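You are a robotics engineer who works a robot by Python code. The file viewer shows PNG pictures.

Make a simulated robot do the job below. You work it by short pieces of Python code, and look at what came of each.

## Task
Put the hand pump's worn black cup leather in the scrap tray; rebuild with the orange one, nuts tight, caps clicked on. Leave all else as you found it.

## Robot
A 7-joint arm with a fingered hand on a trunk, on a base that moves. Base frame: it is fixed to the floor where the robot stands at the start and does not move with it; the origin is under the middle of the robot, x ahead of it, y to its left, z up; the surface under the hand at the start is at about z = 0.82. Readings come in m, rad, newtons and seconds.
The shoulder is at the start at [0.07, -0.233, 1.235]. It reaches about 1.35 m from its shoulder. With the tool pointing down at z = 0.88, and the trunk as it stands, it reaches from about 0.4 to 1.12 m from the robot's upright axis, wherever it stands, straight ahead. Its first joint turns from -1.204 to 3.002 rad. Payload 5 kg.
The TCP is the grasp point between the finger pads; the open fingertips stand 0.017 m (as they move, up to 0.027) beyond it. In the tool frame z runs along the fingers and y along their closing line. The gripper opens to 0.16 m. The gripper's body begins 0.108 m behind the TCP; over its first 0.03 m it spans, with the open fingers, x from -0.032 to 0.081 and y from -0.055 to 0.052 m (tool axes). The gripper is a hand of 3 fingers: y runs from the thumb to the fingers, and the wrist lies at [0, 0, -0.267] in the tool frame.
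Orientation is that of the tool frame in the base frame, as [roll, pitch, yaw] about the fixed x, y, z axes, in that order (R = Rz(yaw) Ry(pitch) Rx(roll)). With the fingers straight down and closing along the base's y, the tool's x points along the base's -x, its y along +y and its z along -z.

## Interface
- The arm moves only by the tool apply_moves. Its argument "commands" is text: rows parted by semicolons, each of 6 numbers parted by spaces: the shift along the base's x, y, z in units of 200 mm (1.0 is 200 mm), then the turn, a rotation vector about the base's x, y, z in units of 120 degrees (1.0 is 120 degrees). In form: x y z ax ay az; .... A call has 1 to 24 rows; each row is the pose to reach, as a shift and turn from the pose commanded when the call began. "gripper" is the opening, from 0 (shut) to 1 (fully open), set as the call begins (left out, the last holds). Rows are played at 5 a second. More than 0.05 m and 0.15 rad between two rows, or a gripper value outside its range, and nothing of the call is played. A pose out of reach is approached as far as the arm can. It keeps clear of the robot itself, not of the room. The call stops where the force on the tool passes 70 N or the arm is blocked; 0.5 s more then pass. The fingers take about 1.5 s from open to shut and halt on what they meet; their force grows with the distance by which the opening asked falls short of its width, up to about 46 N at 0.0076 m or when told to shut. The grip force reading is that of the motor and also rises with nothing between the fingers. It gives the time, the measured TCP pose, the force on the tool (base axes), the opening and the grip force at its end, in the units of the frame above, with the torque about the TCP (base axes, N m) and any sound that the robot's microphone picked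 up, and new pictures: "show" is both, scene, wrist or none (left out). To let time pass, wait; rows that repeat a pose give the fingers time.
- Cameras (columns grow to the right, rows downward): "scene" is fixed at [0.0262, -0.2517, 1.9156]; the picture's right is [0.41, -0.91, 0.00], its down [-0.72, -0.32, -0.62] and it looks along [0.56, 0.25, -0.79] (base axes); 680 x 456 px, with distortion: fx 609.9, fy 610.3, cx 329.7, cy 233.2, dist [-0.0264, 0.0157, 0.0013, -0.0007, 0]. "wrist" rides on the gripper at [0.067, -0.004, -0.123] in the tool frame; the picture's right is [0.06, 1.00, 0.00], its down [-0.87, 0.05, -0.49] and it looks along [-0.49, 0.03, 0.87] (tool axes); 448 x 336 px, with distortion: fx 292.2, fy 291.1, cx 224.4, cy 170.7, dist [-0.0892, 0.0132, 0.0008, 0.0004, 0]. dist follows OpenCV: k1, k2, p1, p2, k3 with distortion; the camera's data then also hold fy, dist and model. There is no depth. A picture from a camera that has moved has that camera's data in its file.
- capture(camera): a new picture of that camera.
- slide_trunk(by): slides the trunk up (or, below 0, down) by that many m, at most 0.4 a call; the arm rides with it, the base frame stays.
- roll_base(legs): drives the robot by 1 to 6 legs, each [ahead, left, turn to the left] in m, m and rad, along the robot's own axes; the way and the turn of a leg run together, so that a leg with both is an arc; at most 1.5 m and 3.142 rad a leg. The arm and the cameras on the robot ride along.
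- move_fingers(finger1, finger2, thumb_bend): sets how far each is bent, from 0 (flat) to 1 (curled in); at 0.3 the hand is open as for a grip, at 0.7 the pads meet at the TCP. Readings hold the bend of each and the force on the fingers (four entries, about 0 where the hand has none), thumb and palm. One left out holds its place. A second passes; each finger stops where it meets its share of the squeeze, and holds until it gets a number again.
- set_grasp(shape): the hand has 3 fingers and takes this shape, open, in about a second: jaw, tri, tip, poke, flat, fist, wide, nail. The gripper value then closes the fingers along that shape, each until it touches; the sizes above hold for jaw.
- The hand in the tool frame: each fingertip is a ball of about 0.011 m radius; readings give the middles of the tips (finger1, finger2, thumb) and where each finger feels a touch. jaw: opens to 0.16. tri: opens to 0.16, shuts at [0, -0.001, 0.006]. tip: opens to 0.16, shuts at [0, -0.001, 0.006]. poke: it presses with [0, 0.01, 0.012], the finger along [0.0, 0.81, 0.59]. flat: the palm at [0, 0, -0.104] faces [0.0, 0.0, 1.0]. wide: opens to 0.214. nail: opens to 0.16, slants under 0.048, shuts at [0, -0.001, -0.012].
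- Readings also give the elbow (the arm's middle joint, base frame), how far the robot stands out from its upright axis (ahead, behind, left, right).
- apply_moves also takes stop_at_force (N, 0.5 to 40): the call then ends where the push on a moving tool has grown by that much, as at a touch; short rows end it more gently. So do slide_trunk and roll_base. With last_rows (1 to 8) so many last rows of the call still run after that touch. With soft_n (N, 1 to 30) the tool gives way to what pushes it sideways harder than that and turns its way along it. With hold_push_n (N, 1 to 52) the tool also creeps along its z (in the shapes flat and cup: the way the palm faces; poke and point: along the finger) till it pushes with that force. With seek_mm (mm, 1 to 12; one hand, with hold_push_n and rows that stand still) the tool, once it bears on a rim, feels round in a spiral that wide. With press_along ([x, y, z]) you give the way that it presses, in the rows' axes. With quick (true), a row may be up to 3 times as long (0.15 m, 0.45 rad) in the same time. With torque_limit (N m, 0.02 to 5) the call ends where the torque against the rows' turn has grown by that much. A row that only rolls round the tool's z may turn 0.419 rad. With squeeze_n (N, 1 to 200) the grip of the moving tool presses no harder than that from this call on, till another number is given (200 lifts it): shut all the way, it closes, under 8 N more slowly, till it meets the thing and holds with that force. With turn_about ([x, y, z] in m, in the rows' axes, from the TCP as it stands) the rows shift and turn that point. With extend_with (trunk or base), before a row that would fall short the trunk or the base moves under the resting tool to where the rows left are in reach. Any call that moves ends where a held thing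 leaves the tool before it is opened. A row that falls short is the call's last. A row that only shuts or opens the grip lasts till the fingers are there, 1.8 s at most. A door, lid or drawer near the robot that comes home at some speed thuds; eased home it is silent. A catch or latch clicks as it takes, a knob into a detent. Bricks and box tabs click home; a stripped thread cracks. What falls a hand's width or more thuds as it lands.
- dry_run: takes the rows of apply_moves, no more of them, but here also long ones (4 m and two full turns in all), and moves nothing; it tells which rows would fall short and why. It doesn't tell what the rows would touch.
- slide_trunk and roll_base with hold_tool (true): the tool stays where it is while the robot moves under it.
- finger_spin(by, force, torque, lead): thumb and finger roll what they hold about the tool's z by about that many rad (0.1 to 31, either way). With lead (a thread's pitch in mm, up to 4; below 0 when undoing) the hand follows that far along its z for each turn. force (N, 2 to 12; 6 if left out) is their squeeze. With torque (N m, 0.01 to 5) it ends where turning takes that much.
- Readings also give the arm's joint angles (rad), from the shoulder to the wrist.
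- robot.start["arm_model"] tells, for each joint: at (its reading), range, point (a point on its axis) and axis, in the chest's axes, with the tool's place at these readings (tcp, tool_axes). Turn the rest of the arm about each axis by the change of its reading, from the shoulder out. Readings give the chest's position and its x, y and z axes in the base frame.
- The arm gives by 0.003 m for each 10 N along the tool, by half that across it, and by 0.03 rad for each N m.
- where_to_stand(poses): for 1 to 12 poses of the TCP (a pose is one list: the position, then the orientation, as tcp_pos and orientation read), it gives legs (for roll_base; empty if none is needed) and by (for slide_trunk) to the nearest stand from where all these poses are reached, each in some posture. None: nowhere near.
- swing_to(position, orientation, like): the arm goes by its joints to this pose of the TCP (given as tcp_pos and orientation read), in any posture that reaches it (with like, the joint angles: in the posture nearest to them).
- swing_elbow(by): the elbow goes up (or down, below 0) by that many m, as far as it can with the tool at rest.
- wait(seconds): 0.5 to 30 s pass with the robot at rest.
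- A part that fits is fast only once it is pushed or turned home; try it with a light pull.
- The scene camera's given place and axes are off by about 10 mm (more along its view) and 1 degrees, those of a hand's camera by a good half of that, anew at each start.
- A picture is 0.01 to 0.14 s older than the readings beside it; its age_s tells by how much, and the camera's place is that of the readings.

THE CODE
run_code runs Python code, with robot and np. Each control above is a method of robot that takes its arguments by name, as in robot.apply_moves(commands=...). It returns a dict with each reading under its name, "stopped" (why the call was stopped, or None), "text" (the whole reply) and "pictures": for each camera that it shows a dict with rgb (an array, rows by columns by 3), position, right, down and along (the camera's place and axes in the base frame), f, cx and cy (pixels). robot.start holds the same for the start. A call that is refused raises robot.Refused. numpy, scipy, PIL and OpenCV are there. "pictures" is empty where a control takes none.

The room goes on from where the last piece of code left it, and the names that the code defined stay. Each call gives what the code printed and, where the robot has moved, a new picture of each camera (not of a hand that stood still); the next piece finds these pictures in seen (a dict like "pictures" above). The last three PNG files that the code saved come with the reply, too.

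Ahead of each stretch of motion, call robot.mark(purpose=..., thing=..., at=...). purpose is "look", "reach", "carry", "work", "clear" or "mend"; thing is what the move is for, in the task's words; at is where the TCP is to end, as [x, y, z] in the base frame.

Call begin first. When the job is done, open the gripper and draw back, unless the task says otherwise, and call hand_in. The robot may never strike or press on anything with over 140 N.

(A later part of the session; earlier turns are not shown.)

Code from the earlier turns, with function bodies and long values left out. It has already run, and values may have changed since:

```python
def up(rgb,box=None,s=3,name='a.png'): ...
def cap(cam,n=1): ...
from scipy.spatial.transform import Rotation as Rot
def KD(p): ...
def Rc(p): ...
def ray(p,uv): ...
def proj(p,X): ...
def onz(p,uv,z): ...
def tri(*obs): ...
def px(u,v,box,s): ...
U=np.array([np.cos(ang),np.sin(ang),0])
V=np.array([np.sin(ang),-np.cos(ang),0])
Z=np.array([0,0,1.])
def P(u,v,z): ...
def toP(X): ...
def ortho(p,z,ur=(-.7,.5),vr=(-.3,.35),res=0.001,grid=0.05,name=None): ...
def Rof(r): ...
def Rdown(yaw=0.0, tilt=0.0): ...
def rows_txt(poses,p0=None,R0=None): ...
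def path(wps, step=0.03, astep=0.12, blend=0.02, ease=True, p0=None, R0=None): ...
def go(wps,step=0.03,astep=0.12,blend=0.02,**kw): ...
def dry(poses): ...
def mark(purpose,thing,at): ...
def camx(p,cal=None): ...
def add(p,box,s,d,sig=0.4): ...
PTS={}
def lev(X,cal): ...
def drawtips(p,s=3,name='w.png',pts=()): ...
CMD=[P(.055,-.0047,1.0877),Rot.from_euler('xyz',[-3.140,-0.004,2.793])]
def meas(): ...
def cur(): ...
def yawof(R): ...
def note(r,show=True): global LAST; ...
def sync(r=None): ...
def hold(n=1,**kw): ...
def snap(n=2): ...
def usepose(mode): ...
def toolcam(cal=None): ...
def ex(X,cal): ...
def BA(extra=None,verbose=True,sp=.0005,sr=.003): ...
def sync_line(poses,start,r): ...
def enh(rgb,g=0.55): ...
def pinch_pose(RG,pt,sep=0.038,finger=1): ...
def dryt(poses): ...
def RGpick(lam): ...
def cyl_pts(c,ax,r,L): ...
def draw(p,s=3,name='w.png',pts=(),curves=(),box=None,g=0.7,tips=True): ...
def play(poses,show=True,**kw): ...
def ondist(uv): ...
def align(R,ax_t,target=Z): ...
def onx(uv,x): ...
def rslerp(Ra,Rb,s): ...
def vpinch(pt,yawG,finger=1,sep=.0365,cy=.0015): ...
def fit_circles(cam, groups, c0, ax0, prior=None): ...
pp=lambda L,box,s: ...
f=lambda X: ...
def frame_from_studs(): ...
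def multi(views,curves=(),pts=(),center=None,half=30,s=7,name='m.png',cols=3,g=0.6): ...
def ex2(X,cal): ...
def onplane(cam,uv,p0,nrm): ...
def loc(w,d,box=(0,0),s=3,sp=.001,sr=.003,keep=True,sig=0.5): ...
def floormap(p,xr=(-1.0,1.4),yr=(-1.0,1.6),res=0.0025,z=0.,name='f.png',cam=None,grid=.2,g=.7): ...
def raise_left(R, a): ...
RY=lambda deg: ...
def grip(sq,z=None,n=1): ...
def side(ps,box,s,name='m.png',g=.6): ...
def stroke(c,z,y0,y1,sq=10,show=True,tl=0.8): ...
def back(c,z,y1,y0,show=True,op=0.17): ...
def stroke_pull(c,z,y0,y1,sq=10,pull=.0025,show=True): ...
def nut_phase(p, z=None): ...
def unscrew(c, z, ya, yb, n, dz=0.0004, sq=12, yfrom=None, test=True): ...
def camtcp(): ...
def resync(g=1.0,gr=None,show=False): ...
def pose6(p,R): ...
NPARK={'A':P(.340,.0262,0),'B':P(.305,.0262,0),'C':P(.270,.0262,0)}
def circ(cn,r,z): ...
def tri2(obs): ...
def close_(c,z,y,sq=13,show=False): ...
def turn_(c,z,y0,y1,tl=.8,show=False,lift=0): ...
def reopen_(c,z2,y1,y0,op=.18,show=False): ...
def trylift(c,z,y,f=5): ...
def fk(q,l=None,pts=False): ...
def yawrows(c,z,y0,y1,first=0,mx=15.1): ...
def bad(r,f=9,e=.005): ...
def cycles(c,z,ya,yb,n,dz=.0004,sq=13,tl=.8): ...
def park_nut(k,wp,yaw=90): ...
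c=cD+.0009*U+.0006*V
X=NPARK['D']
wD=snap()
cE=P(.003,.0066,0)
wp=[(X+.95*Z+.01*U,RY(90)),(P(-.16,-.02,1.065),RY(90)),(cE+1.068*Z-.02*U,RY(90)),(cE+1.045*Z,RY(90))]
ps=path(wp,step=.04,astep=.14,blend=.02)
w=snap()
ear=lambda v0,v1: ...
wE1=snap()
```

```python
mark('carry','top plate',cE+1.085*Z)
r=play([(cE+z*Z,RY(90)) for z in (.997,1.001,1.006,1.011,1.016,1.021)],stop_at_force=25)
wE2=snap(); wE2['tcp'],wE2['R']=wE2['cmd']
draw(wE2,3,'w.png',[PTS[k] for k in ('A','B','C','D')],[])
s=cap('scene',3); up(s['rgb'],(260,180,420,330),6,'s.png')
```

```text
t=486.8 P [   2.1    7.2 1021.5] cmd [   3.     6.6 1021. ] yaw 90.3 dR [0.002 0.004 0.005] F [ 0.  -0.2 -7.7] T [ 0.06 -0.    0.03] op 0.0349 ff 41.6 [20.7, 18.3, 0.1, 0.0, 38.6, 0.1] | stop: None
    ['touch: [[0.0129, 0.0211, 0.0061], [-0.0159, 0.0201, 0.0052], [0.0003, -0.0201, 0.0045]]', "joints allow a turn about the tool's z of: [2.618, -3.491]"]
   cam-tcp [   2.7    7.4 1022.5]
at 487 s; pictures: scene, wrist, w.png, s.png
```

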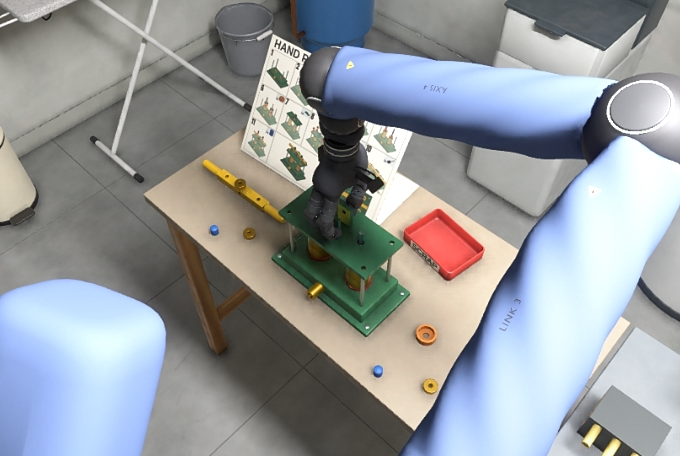

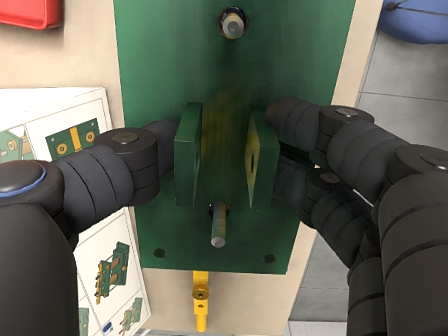

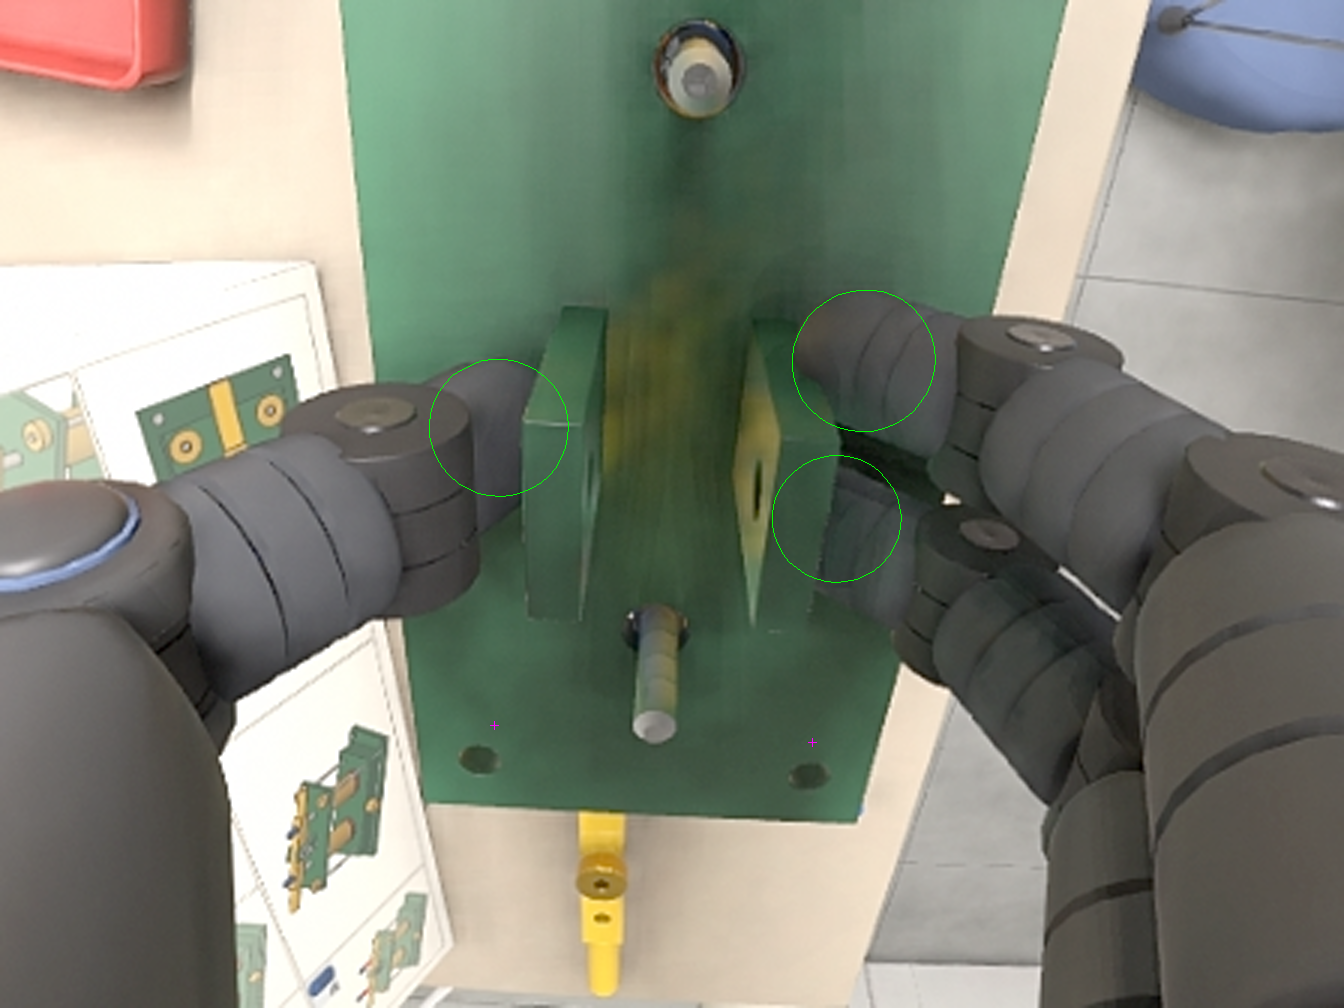

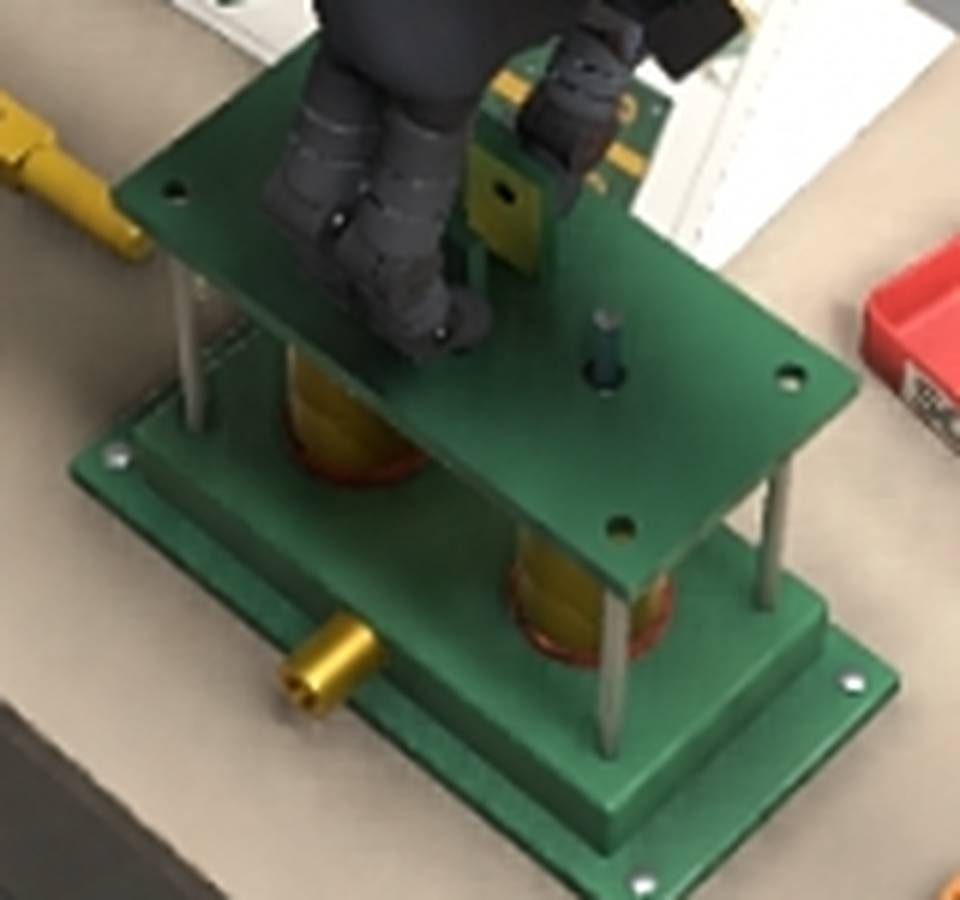

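```python
PLP=P(-.345,.225,0)
wp=[(cE+1.095*Z,RY(90)),(P(-.12,.03,1.10),RY(90)),(P(-.32,.20,1.02),RY(90)),(PLP+.95*Z,RY(90)),(PLP+.885*Z,RY(90))]
ps0=[(cE+z*Z,RY(90)) for z in (1.030,1.043,1.056,1.069)]
ps=ps0+path(wp,step=.03,astep=.14,blend=.015,p0=ps0[-1][0],R0=RY(90))
print(len(ps),dryt(ps[:24]),dryt(ps[::2]))
mark('carry','top plate',PLP+.855*Z)
r=play(ps)
w=snap(); w['tcp'],w['R']=w['cmd']
s=cap('scene',6); sP=s; up(s['rgb'],(260,170,420,330),6,'s.png')
up(s['rgb'],(380,230,600,400),4,'a.png')
```

```text
25 every row is in reach every row is in reach
t=492.1 P [-347.2  224.7  893.1] cmd [-345.   225.   893.6] yaw 90.3 dR [0.002 0.004 0.005] F [-0.3  0.2 -7.5] T [-0.01 -0.03  0.02] op 0.0349 ff 41.9 [20.3, 18.3, 0.1, 0.0, 38.9, 0.0] | stop: None
    ['touch: [[0.0128, 0.021, 0.0057], [-0.0149, 0.0199, 0.0052], [0.0004, -0.0202, 0.0038]]', "joints allow a turn about the tool's z of: [3.316, -2.618]"]
t=493.5 P [-345.6  223.6  885.2] cmd [-345.  225.  885.] yaw 90.3 dR [0.002 0.004 0.005] F [ 0.3  0.2 -7.7] T [ 0.   -0.05  0.03] op 0.0354 ff 42.5 [20.3, 18.5, 0.0, 0.0, 38.9, 0.1] | stop: None
    ['touch: [[0.012, 0.0214, 0.0063], [-0.015, 0.0199, 0.0058], [0.0004, -0.0196, 0.0037]]', "joints allow a turn about the tool's z of: [3.316, -2.618]"]
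   cam-tcp [-344.3  226.1  885.9]
at 494 s; pictures: scene, wrist, s.png, a.png
```

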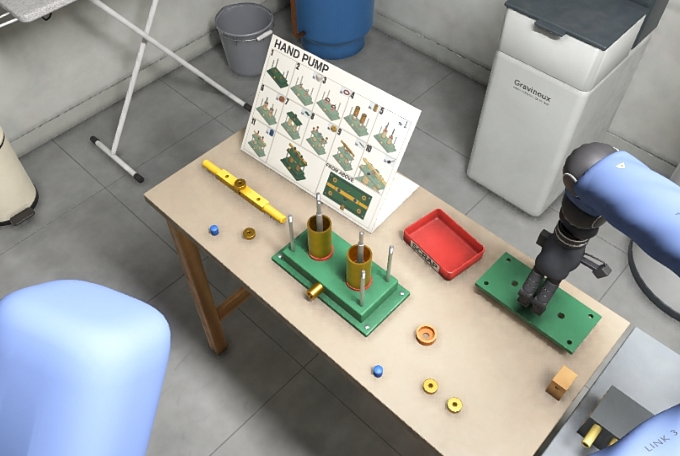

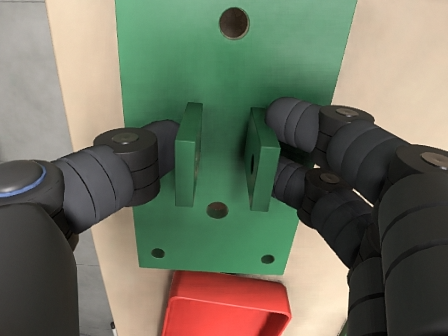

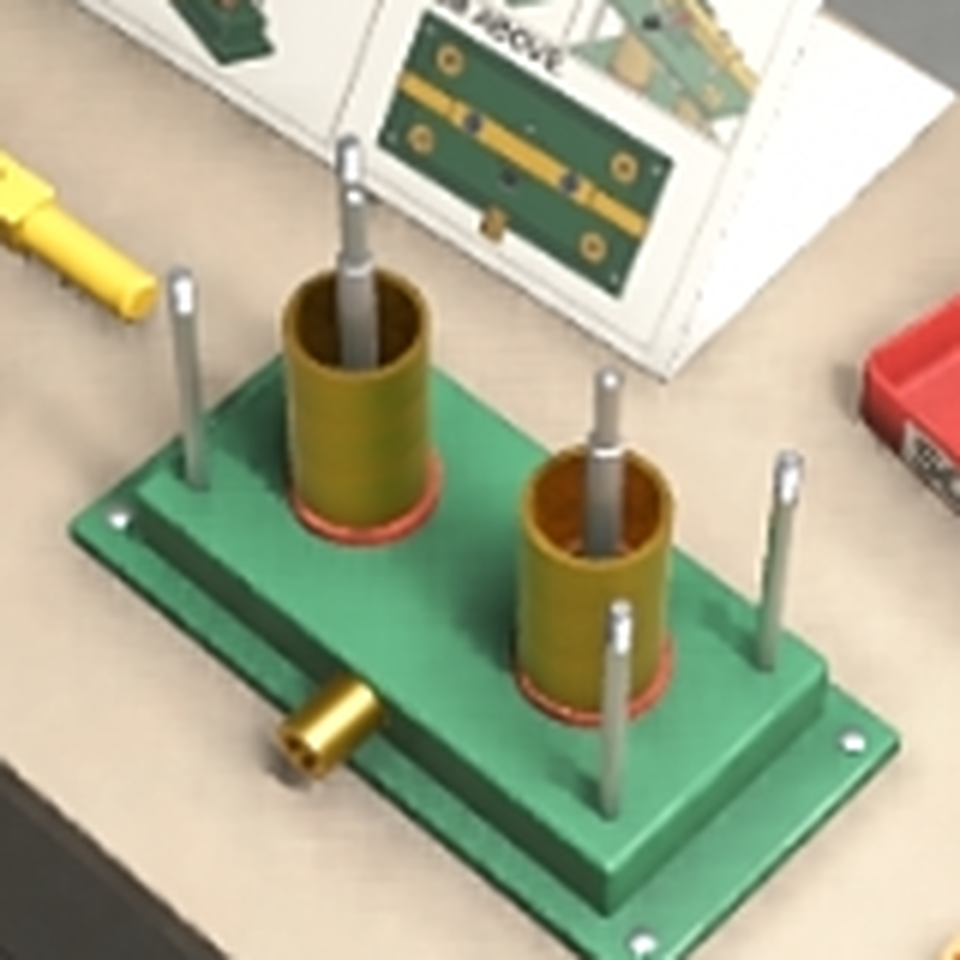

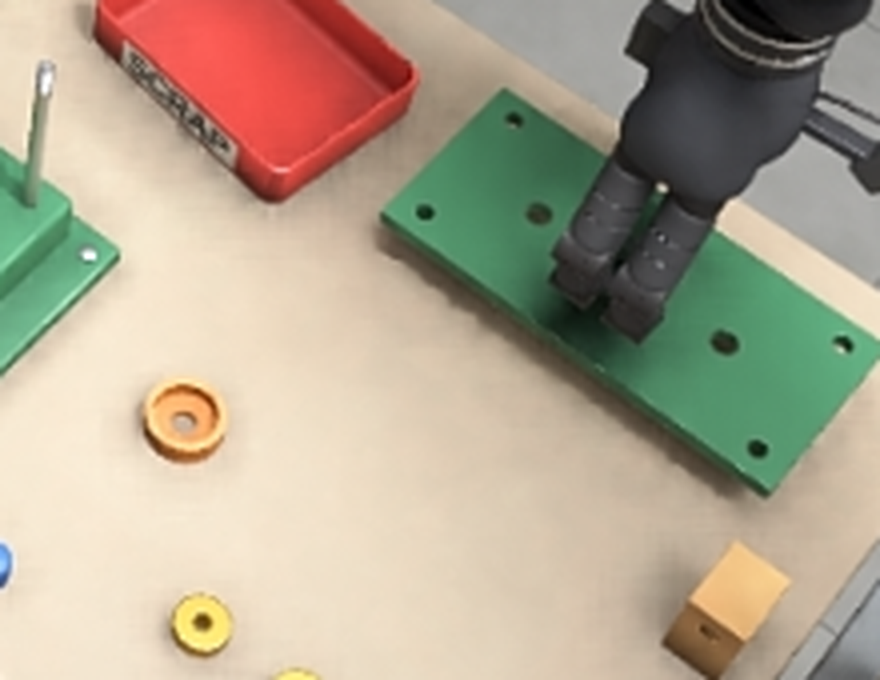

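```python
r=play([(PLP+z*Z,RY(90)) for z in (.874,.866,.861)],show=False)
r=play([(PLP+z*Z,RY(90)) for z in (.859,.857,.8555,.854,.8525,.851)],stop_at_force=6)
wE3=snap(); wE3['tcp'],wE3['R']=wE3['cmd']
up(enh(sP['rgb'],.8),(255,55,405,175),8,'a.png')
```

```text
t=496.6 P [-345.3  223.9  858.1] cmd [-345.   225.   858.1] yaw 90.3 dR [0.005 0.004 0.005] F [ 1.1  0.4 -6.3] T [ 0.06 -0.04  0.03] op 0.0354 ff 41.9 [20.4, 19.5, 0.1, 0.1, 40.4, 0.0] | stop: stopped in row 5: the force on the tool changed by as much as was asked; the commanded pose now lies on the row's line, as far along as the tool got
    ['touch: [[0.0133, 0.0215, 0.0062], [-0.0147, 0.0197, 0.006], [0.0003, -0.0209, 0.004]]', "joints allow a turn about the tool's z of: [3.316, -2.618]", "stopped in row 5: the force on the tool changed by as much as was asked; the commanded pose now lies on the row's line, as far along as the tool got"]
   cam-tcp [-344.7  225.2  859.2]
at 497 s; pictures: scene, wrist, a.png
```

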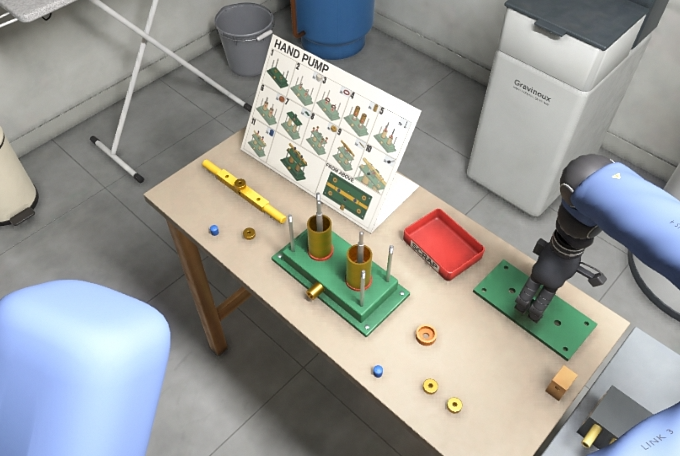

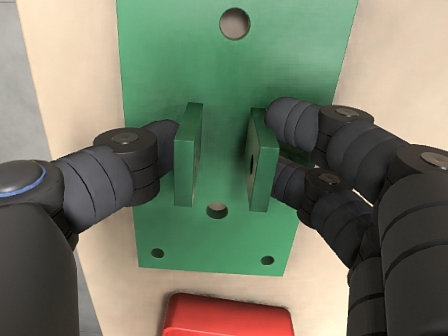

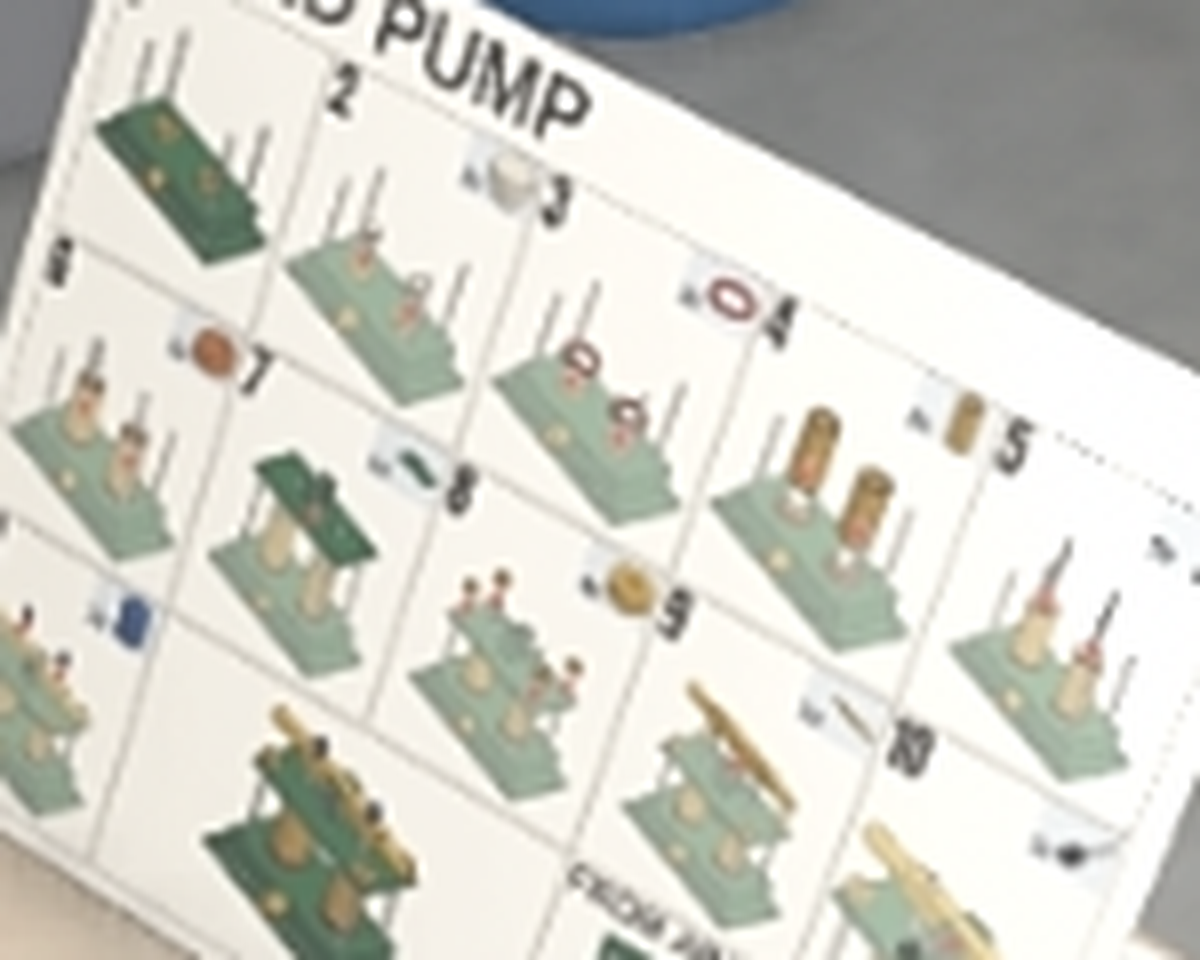

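```python
r=play([(PLP+.856*Z,RY(90))]*2)
wE3=snap(); wE3['tcp'],wE3['R']=wE3['cmd']
mark('clear','top plate',PLP+.92*Z)
r=hold(1,gripper=.36)
wE4=snap(); wE4['tcp'],wE4['R']=wE4['cmd']
s=cap('scene',10); sP=s
bl=P(.0585,.0066,0); br=P(-.0525,.0066,0)
cv=[]
for b in (bl,br): cv+=[circ(b,.023,.959),circ(b,.020,.959),circ(b,.026,.862)]
draw(s,10,'s.png',[PTS[k] for k in 'ABCD']+[bl+1.026*Z,br+1.026*Z,bl+.9914*Z,br+.9914*Z],cv,(280,185,400,300),g=.7)
up(enh(s['rgb'],.5),(280,185,400,300),10,'a.png')
```

```text
t=497.0 P [-345.4  224.   857.9] cmd [-345.  225.  856.] yaw 90.3 dR [0.005 0.004 0.005] F [-1.1 -1.9 -3.1] T [ 0.12 -0.04 -0.02] op 0.0354 ff 41.8 [21.1, 20.2, 0.1, 0.0, 40.0, 0.1] | stop: None
    ['touch: [[0.0135, 0.0209, 0.0061], [-0.0147, 0.021, 0.0054], [0.0005, -0.0218, 0.0032]]', "joints allow a turn about the tool's z of: [3.316, -2.618]"]
   cam-tcp [-344.8  225.4  859. ]
t=498.6 P [-345.3  223.8  857.9] cmd [-345.  225.  856.] yaw 90.4 dR [0.005 0.006 0.006] F [ 0.3 -0.2  0. ] T [0.   0.   0.05] op 0.0576 ff 0.2 [0.0, 0.1, 0.0, 0.1, 0.0, 0.0] | stop: None
    ['mean force: [0.3, -0.71, -0.23]', "joints allow a turn about the tool's z of: [3.316, -2.618]"]
   cam-tcp [-344.8  225.2  859. ]
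at 499 s; pictures: scene, wrist, s.png, a.png
```

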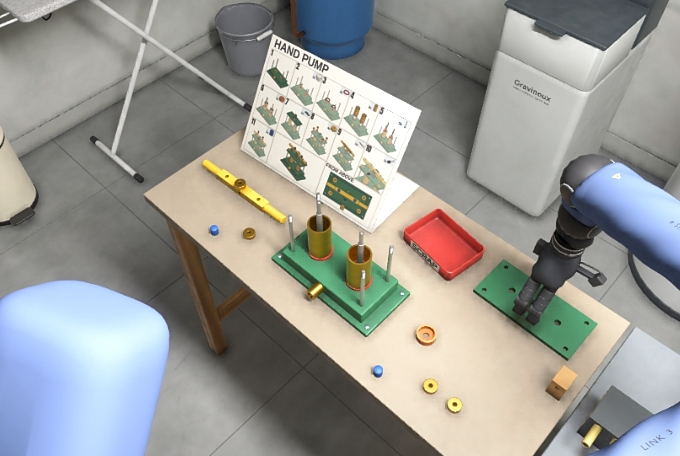

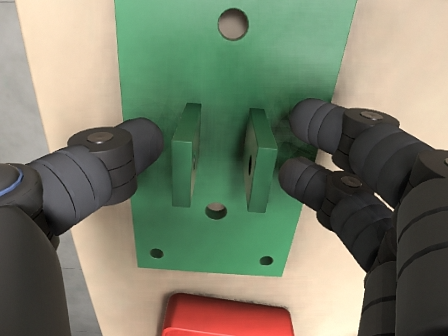

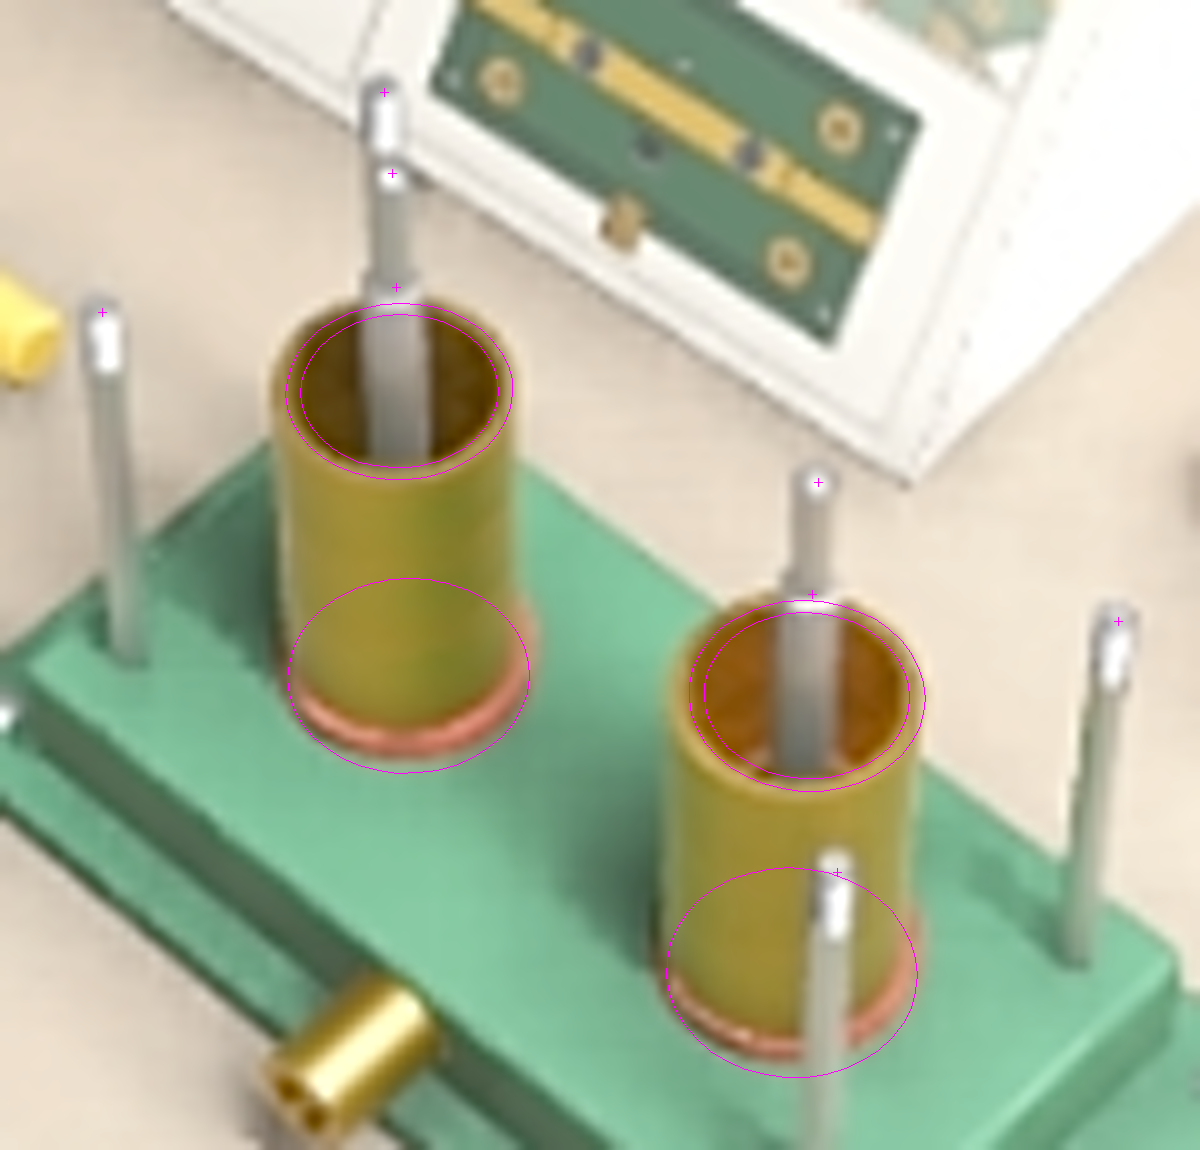

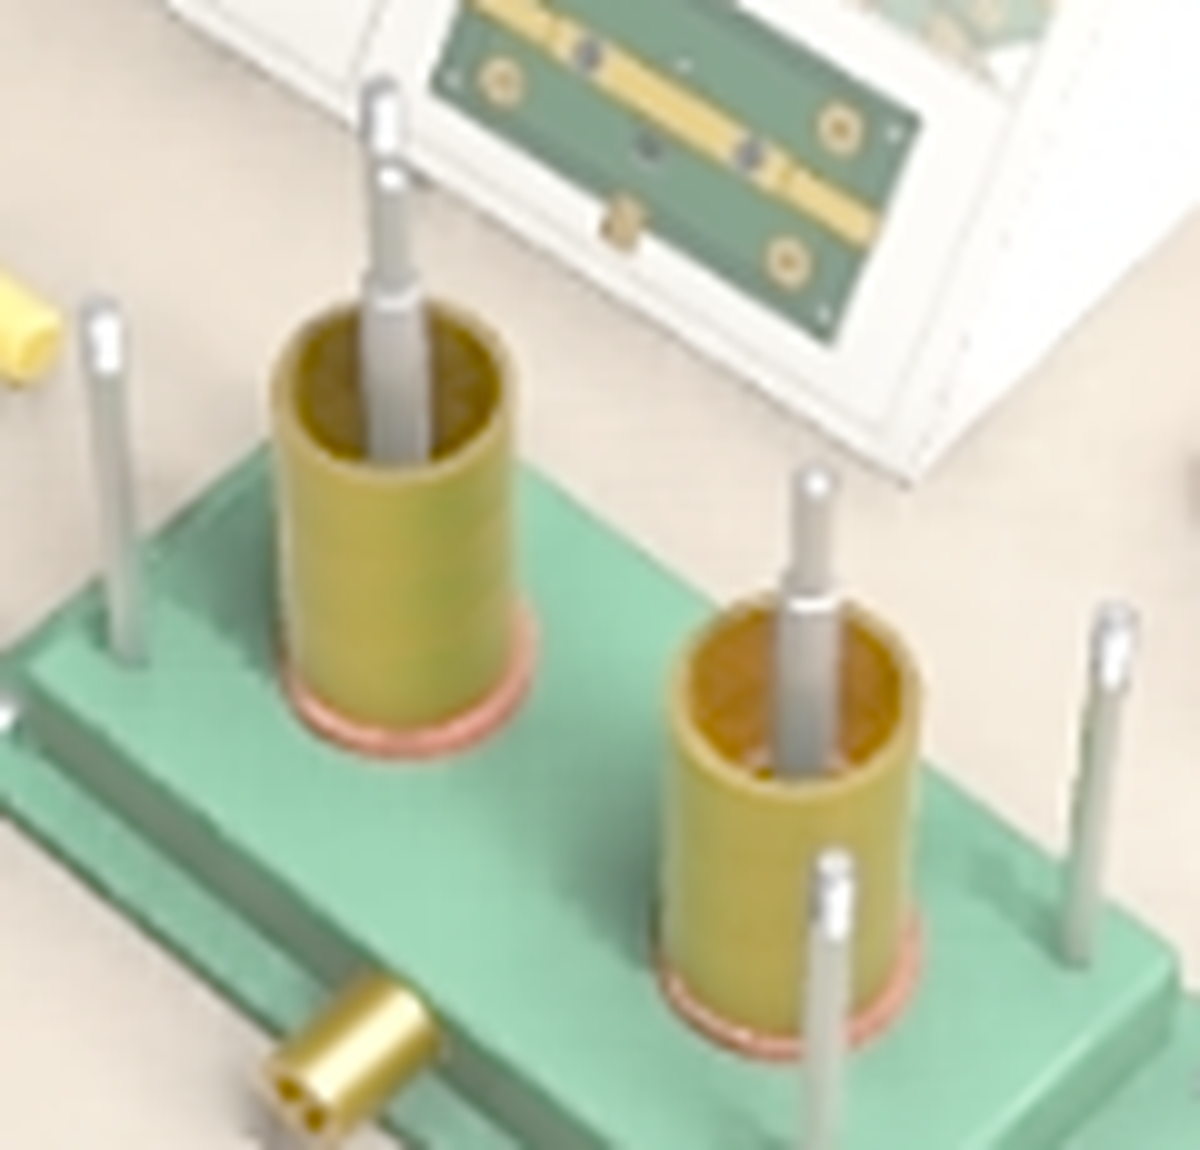

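```python
def Rside(az,phi):
    # az: heading of the fingers, degrees from V toward U; phi: dip below level, degrees; camera up
    a,f=np.radians(az),np.radians(phi); d=V*np.cos(a)+U*np.sin(a)
    z=d*np.cos(f)-Z*np.sin(f); x=Z*np.cos(f)+d*np.sin(f); return Rot.from_matrix(np.c_[x,np.cross(z,x),z])
print((Rside(0,90)*RY(180).inv()).magnitude())
def dry_full(poses): return robot.dry_run(commands=rows_txt(poses))['text'].split('\n')[0][:420]
RS=P(-.320,.075,0)
for az in (0,20,45):
  for phi in (0,15):
    R=Rside(az,phi)
    ps=[(PLP+1.0*Z,RY(90)),(P(-.15,-.02,1.12),Rside(az-30,50)),(bl+1.08*Z-.03*V,R),(bl+1.001*Z,R),(bl+1.11*Z,R),(RS+1.11*Z,R),(RS+.94*Z,R)]
    print(az,phi,dry_full(ps))
up(enh(sP['rgb'],1.6),(372,92,424,156),16,'a.png')
```

```text
1.2678860792962808e-16
0 0 would fall short: row 3, 4, 5, 6, 7 (row 3: the arm would meet the robot's body; short by 0.13 m and 0.628 rad; another posture of the arm reaches the last pose; with extend_with the robot looks for a place from which the rows are in reach)
0 15 would fall short: row 3, 4, 5, 6, 7 (row 3: the arm would meet the robot's body; short by 0.095 m and 0.367 rad; another posture of the arm reaches the last pose; with extend_with the robot looks for a place from which the rows are in reach)
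20 0 would fall short: row 3, 4, 5, 6, 7 (row 3: the arm would meet the robot's body; short by 0.105 m and 0.524 rad; another posture of the arm reaches the last pose; with extend_with the robot looks for a place from which the rows are in reach)
20 15 would fall short: row 3, 4, 5, 6, 7 (row 3: the arm would meet the robot's body; short by 0.046 m and 0.175 rad; another posture of the arm reaches the last pose; with extend_with the robot looks for a place from which the rows are in reach)
45 0 would fall short: row 3, 4, 5, 6, 7 (row 3: joint 3, 4 at its end (1 is at the shoulder); short by 0.158 m and 0.838 rad; another posture of the arm reaches the last pose; with extend_with the robot looks for a place from which the rows are in reach)
45 15 would fall short: row 6, 7 (row 6: joint 4 at its end (1 is at the shoulder); short by 0.228 m and 0.0 rad; another posture of the arm reaches the last pose; with extend_with the robot looks for a place from which the rows are in reach)
at 499 s; pictures: scene, wrist, a.png
```

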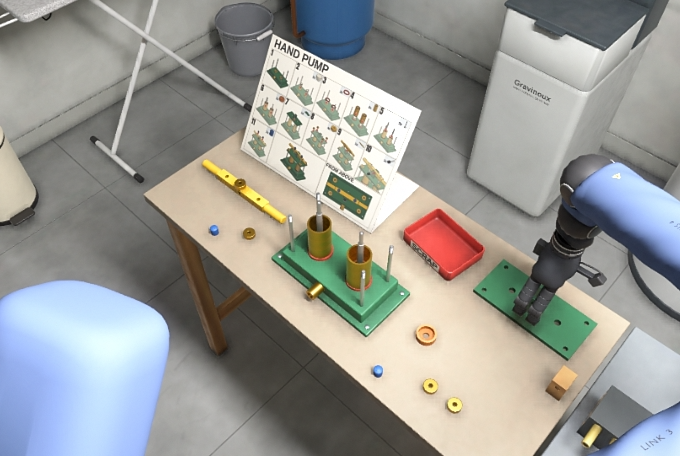

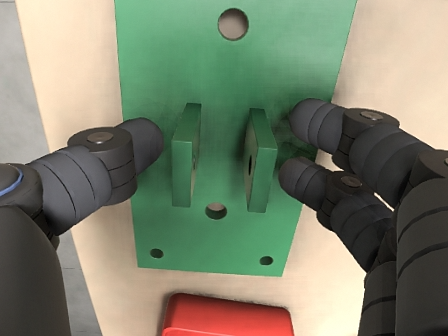

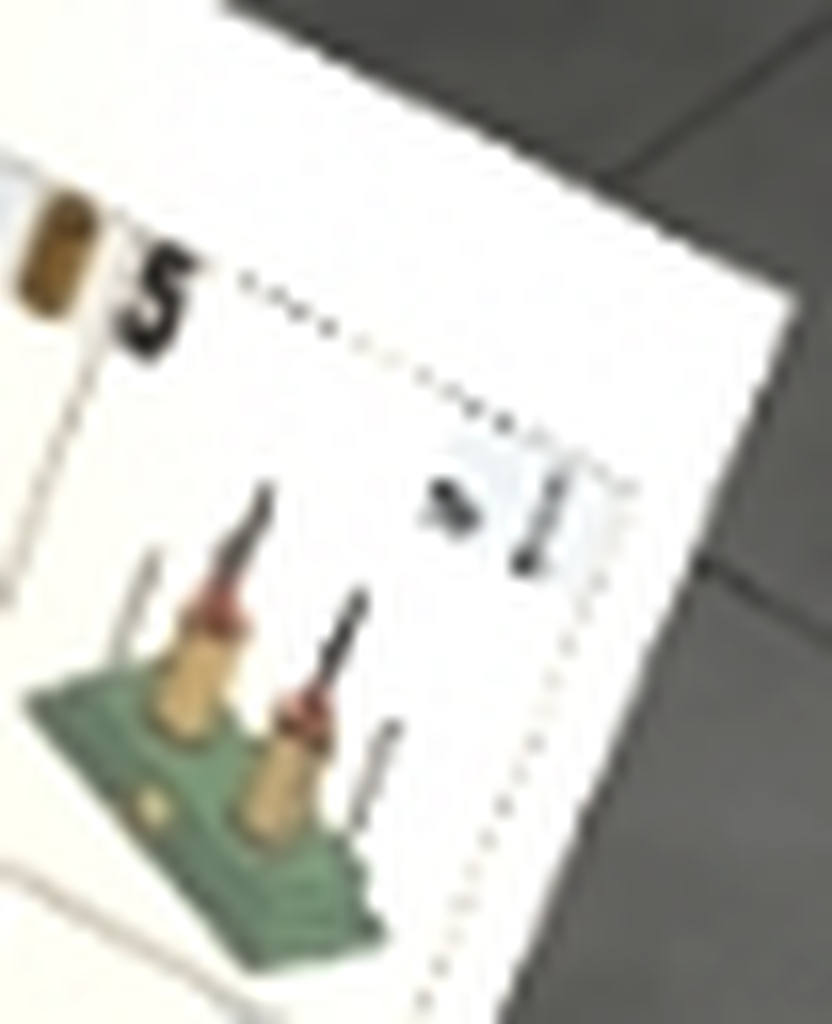

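```python
cR=bl+.005*V
wp=[(PLP+.93*Z,RY(90)),(P(-.22,.12,1.06),RY(90)),(cR+1.075*Z-.06*U,RY(90)),(cR+1.058*Z,RY(90))]
ps=path(wp,step=.04,astep=.14,blend=.025)
print(len(ps),dryt(ps[:24]))
mark('reach','piston rod with the black cup leather',cR+.982*Z)
r=play(ps[:4],show=False)
r=play(ps[4:],gripper=.2)
w=snap(4); w['tcp'],w['R']=w['cmd']; wR0=w
cv=[]
for b in (bl,br): cv+=[circ(b,.024,.959),circ(b,.021,.959)]
draw(w,3,'w.png',[PTS[k] for k in ('A','B','C','D')]+[bl+1.026*Z,br+1.026*Z],cv)
draw(w,8,'a.png',[],[],(170,0,290,190),g=.5,tips=False)
```

```text
17 every row is in reach
t=503.0 P [  56.8   10.2 1057.8] cmd [  58.5   11.6 1058. ] yaw 90.3 dR [-0.002  0.009  0.005] F [ 0.2  1.2 -0.2] T [ 0.01 -0.   -0.02] op 0.0307 ff 0.1 [0.0, 0.0, 0.0, 0.0, 0.1, 0.0] | stop: None
    ["joints allow a turn about the tool's z of: [2.793, -3.491]"]
   cam-tcp [  58.4   13.2 1057.8]
at 503 s; pictures: scene, wrist, w.png, a.png
```

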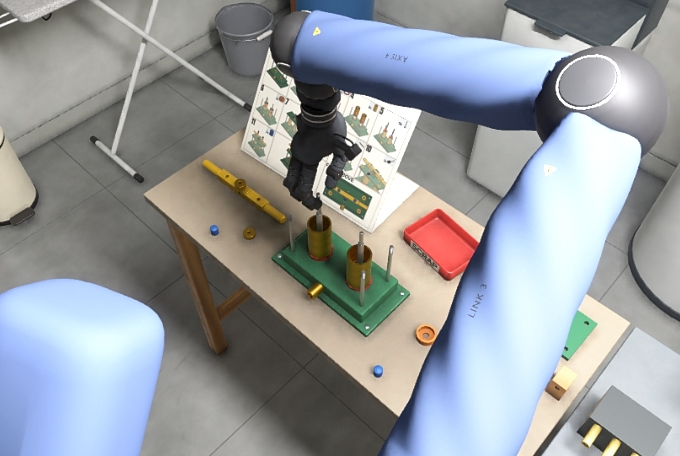

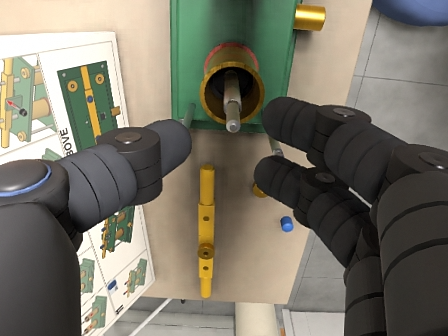

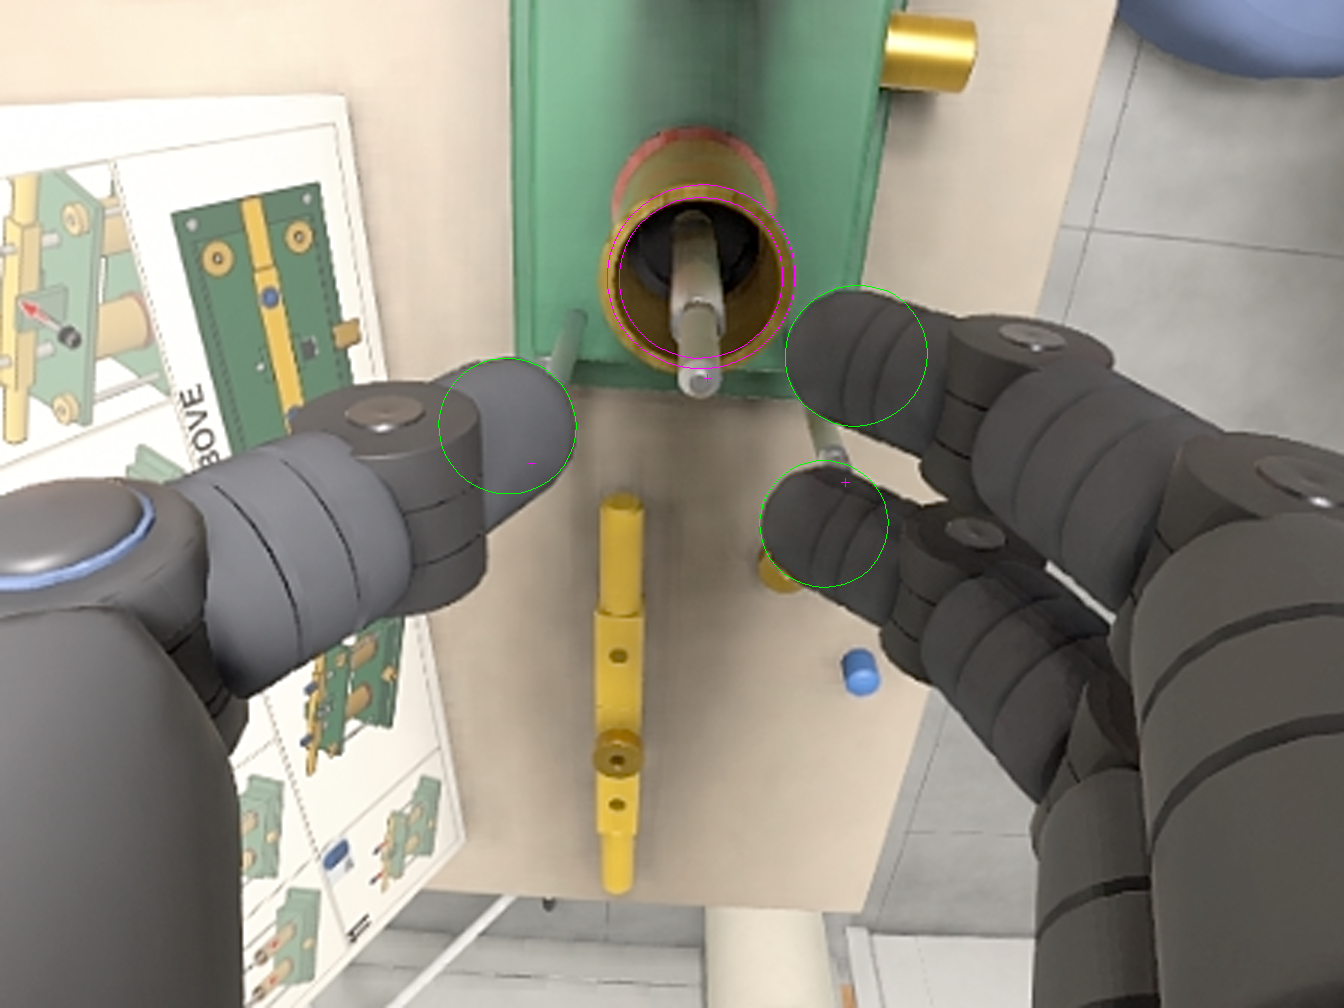

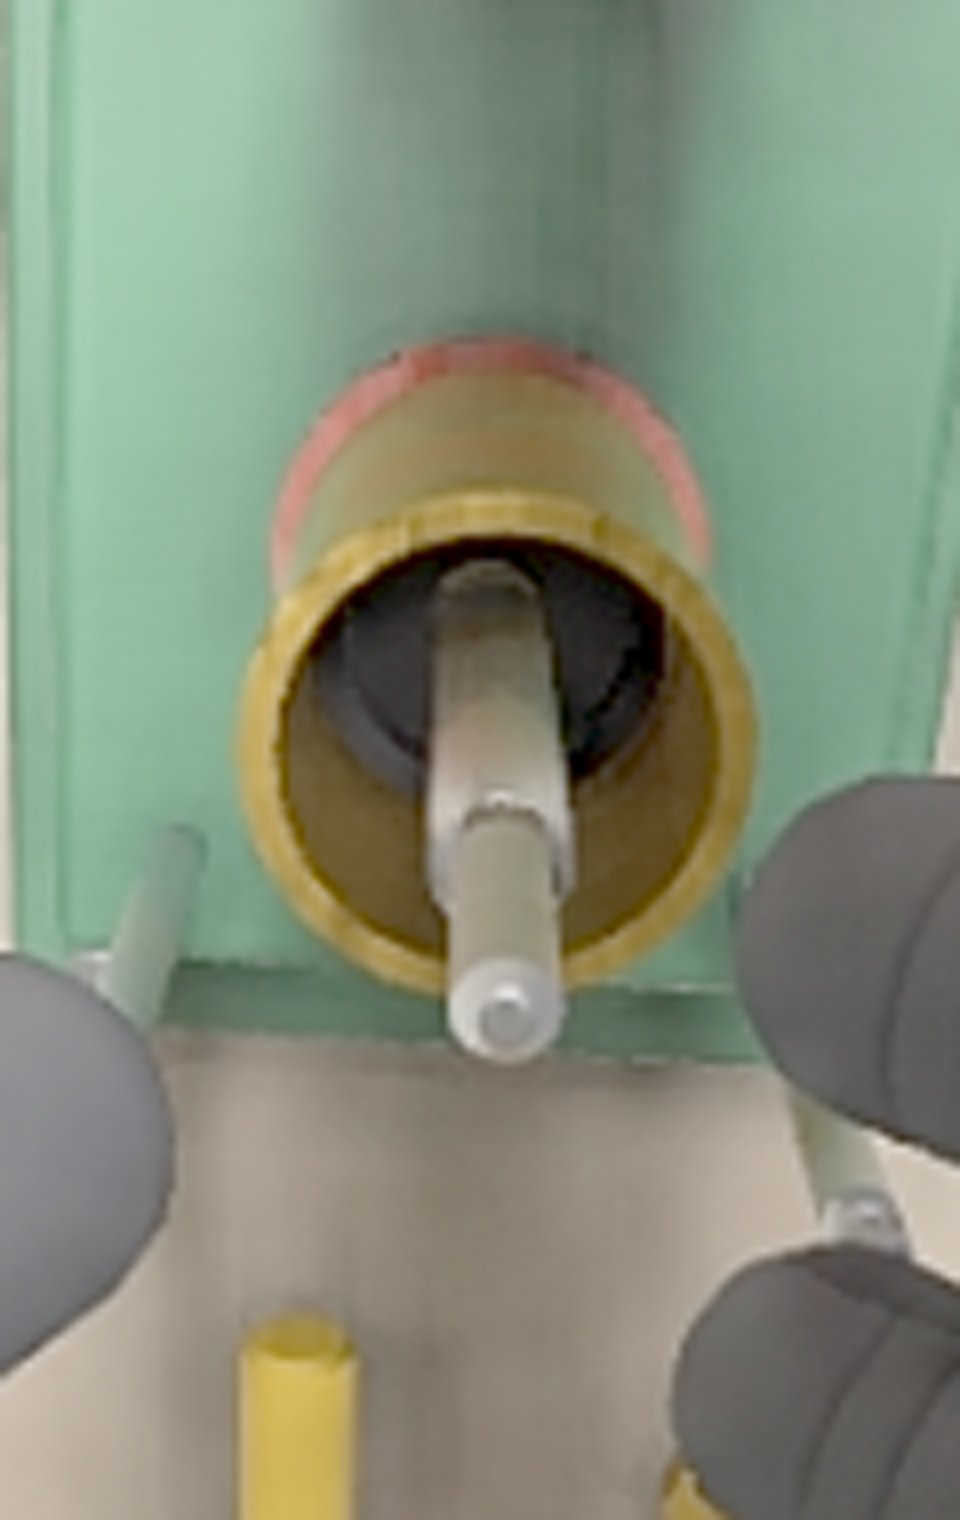

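```python
w=dict(wR0); w['tcp']=w['cmd'][0]-.0011*V-.0004*U
box=(170,40,290,150)
cv=[circ(bl,.0245,.959),circ(bl,.0208,.959),circ(bl,.0195,.912),circ(bl,.007,.900),circ(bl,.0275,.870),circ(bl,.006,.9914),circ(bl,.0038,1.022)]
draw(w,10,'a.png',[bl+1.026*Z],cv,box,g=.45,tips=False)
```

```text
at 503 s; pictures: a.png
```

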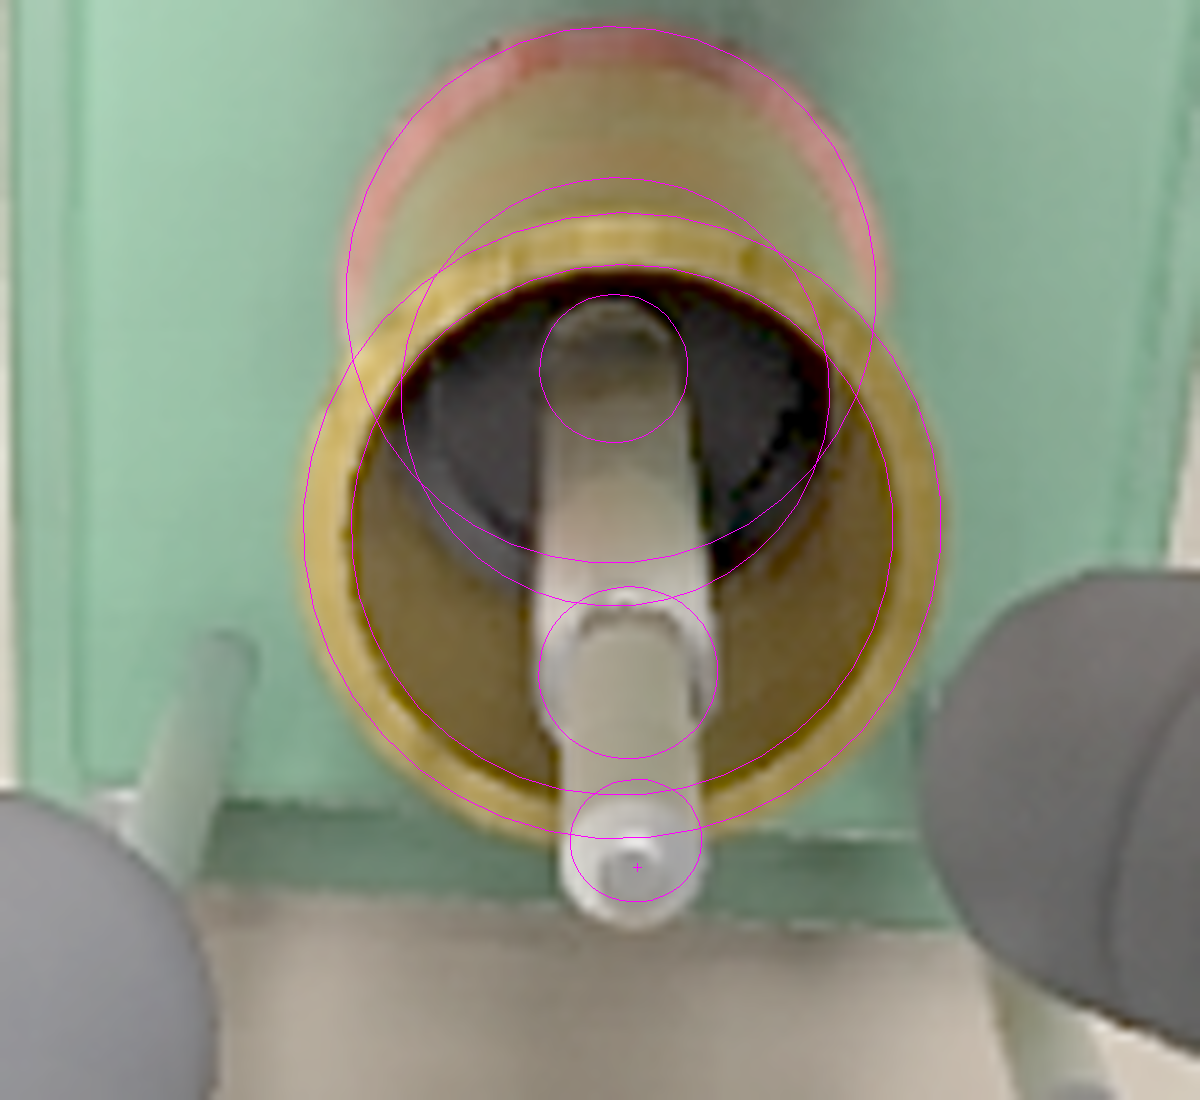

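```python
CMD[0]=CMD[0]-.0011*V-.0004*U
cR=bl+.0058*V
r=go([(cR+1.04*Z,RY(90)),(cR+.9815*Z,RY(90))],step=.02)
def mf(**kw):
    r=robot.move_fingers(**kw); note(r); print('    bend',r['bend'],'tips',(np.array(r['fingertips'])*1000).round(1).tolist()); return r
r=mf(finger1=.70,finger2=.70,thumb_bend=.70)
w=snap(); w['tcp'],w['R']=w['cmd']
draw(w,6,'a.png',[],[],(140,70,320,300),g=.6)
```

```text
t=504.5 P [ 58.2  12.7 983. ] cmd [ 58.5  12.4 981.5] yaw 90.3 dR [-0.002  0.009  0.005] F [ 0.5  0.7 -0.5] T [ 0.01 -0.04 -0.03] op 0.0307 ff 0.1 [0.1, 0.1, 0.0, 0.1, 0.0, 0.0] | stop: None
    ["joints allow a turn about the tool's z of: [2.793, -3.491]"]
t=505.5 P [ 58.4  12.6 983.3] cmd [ 58.5  12.4 981.5] yaw 90.3 dR [-0.002  0.009  0.005] F [ 0.1 -0.4 -0.5] T [ 0.01 -0.    0.01] op 0.0125 ff 0.5 [0.2, 0.6, 0.0, 0.1, 0.1, 0.0] | stop: None
    ['mean force: [-0.49, 0.17, 0.02]', 'touch: [-, [-0.0056, 0.007, 0.0076], -]']
    bend [0.7, 0.7, 0.7] tips [[15.7, 11.4, 5.7], [-14.8, 10.1, 6.7], [0.0, -12.2, 5.0]]
   cam-tcp [ 59.1  15.1 983.2]
at 506 s; pictures: scene, wrist, a.png
```

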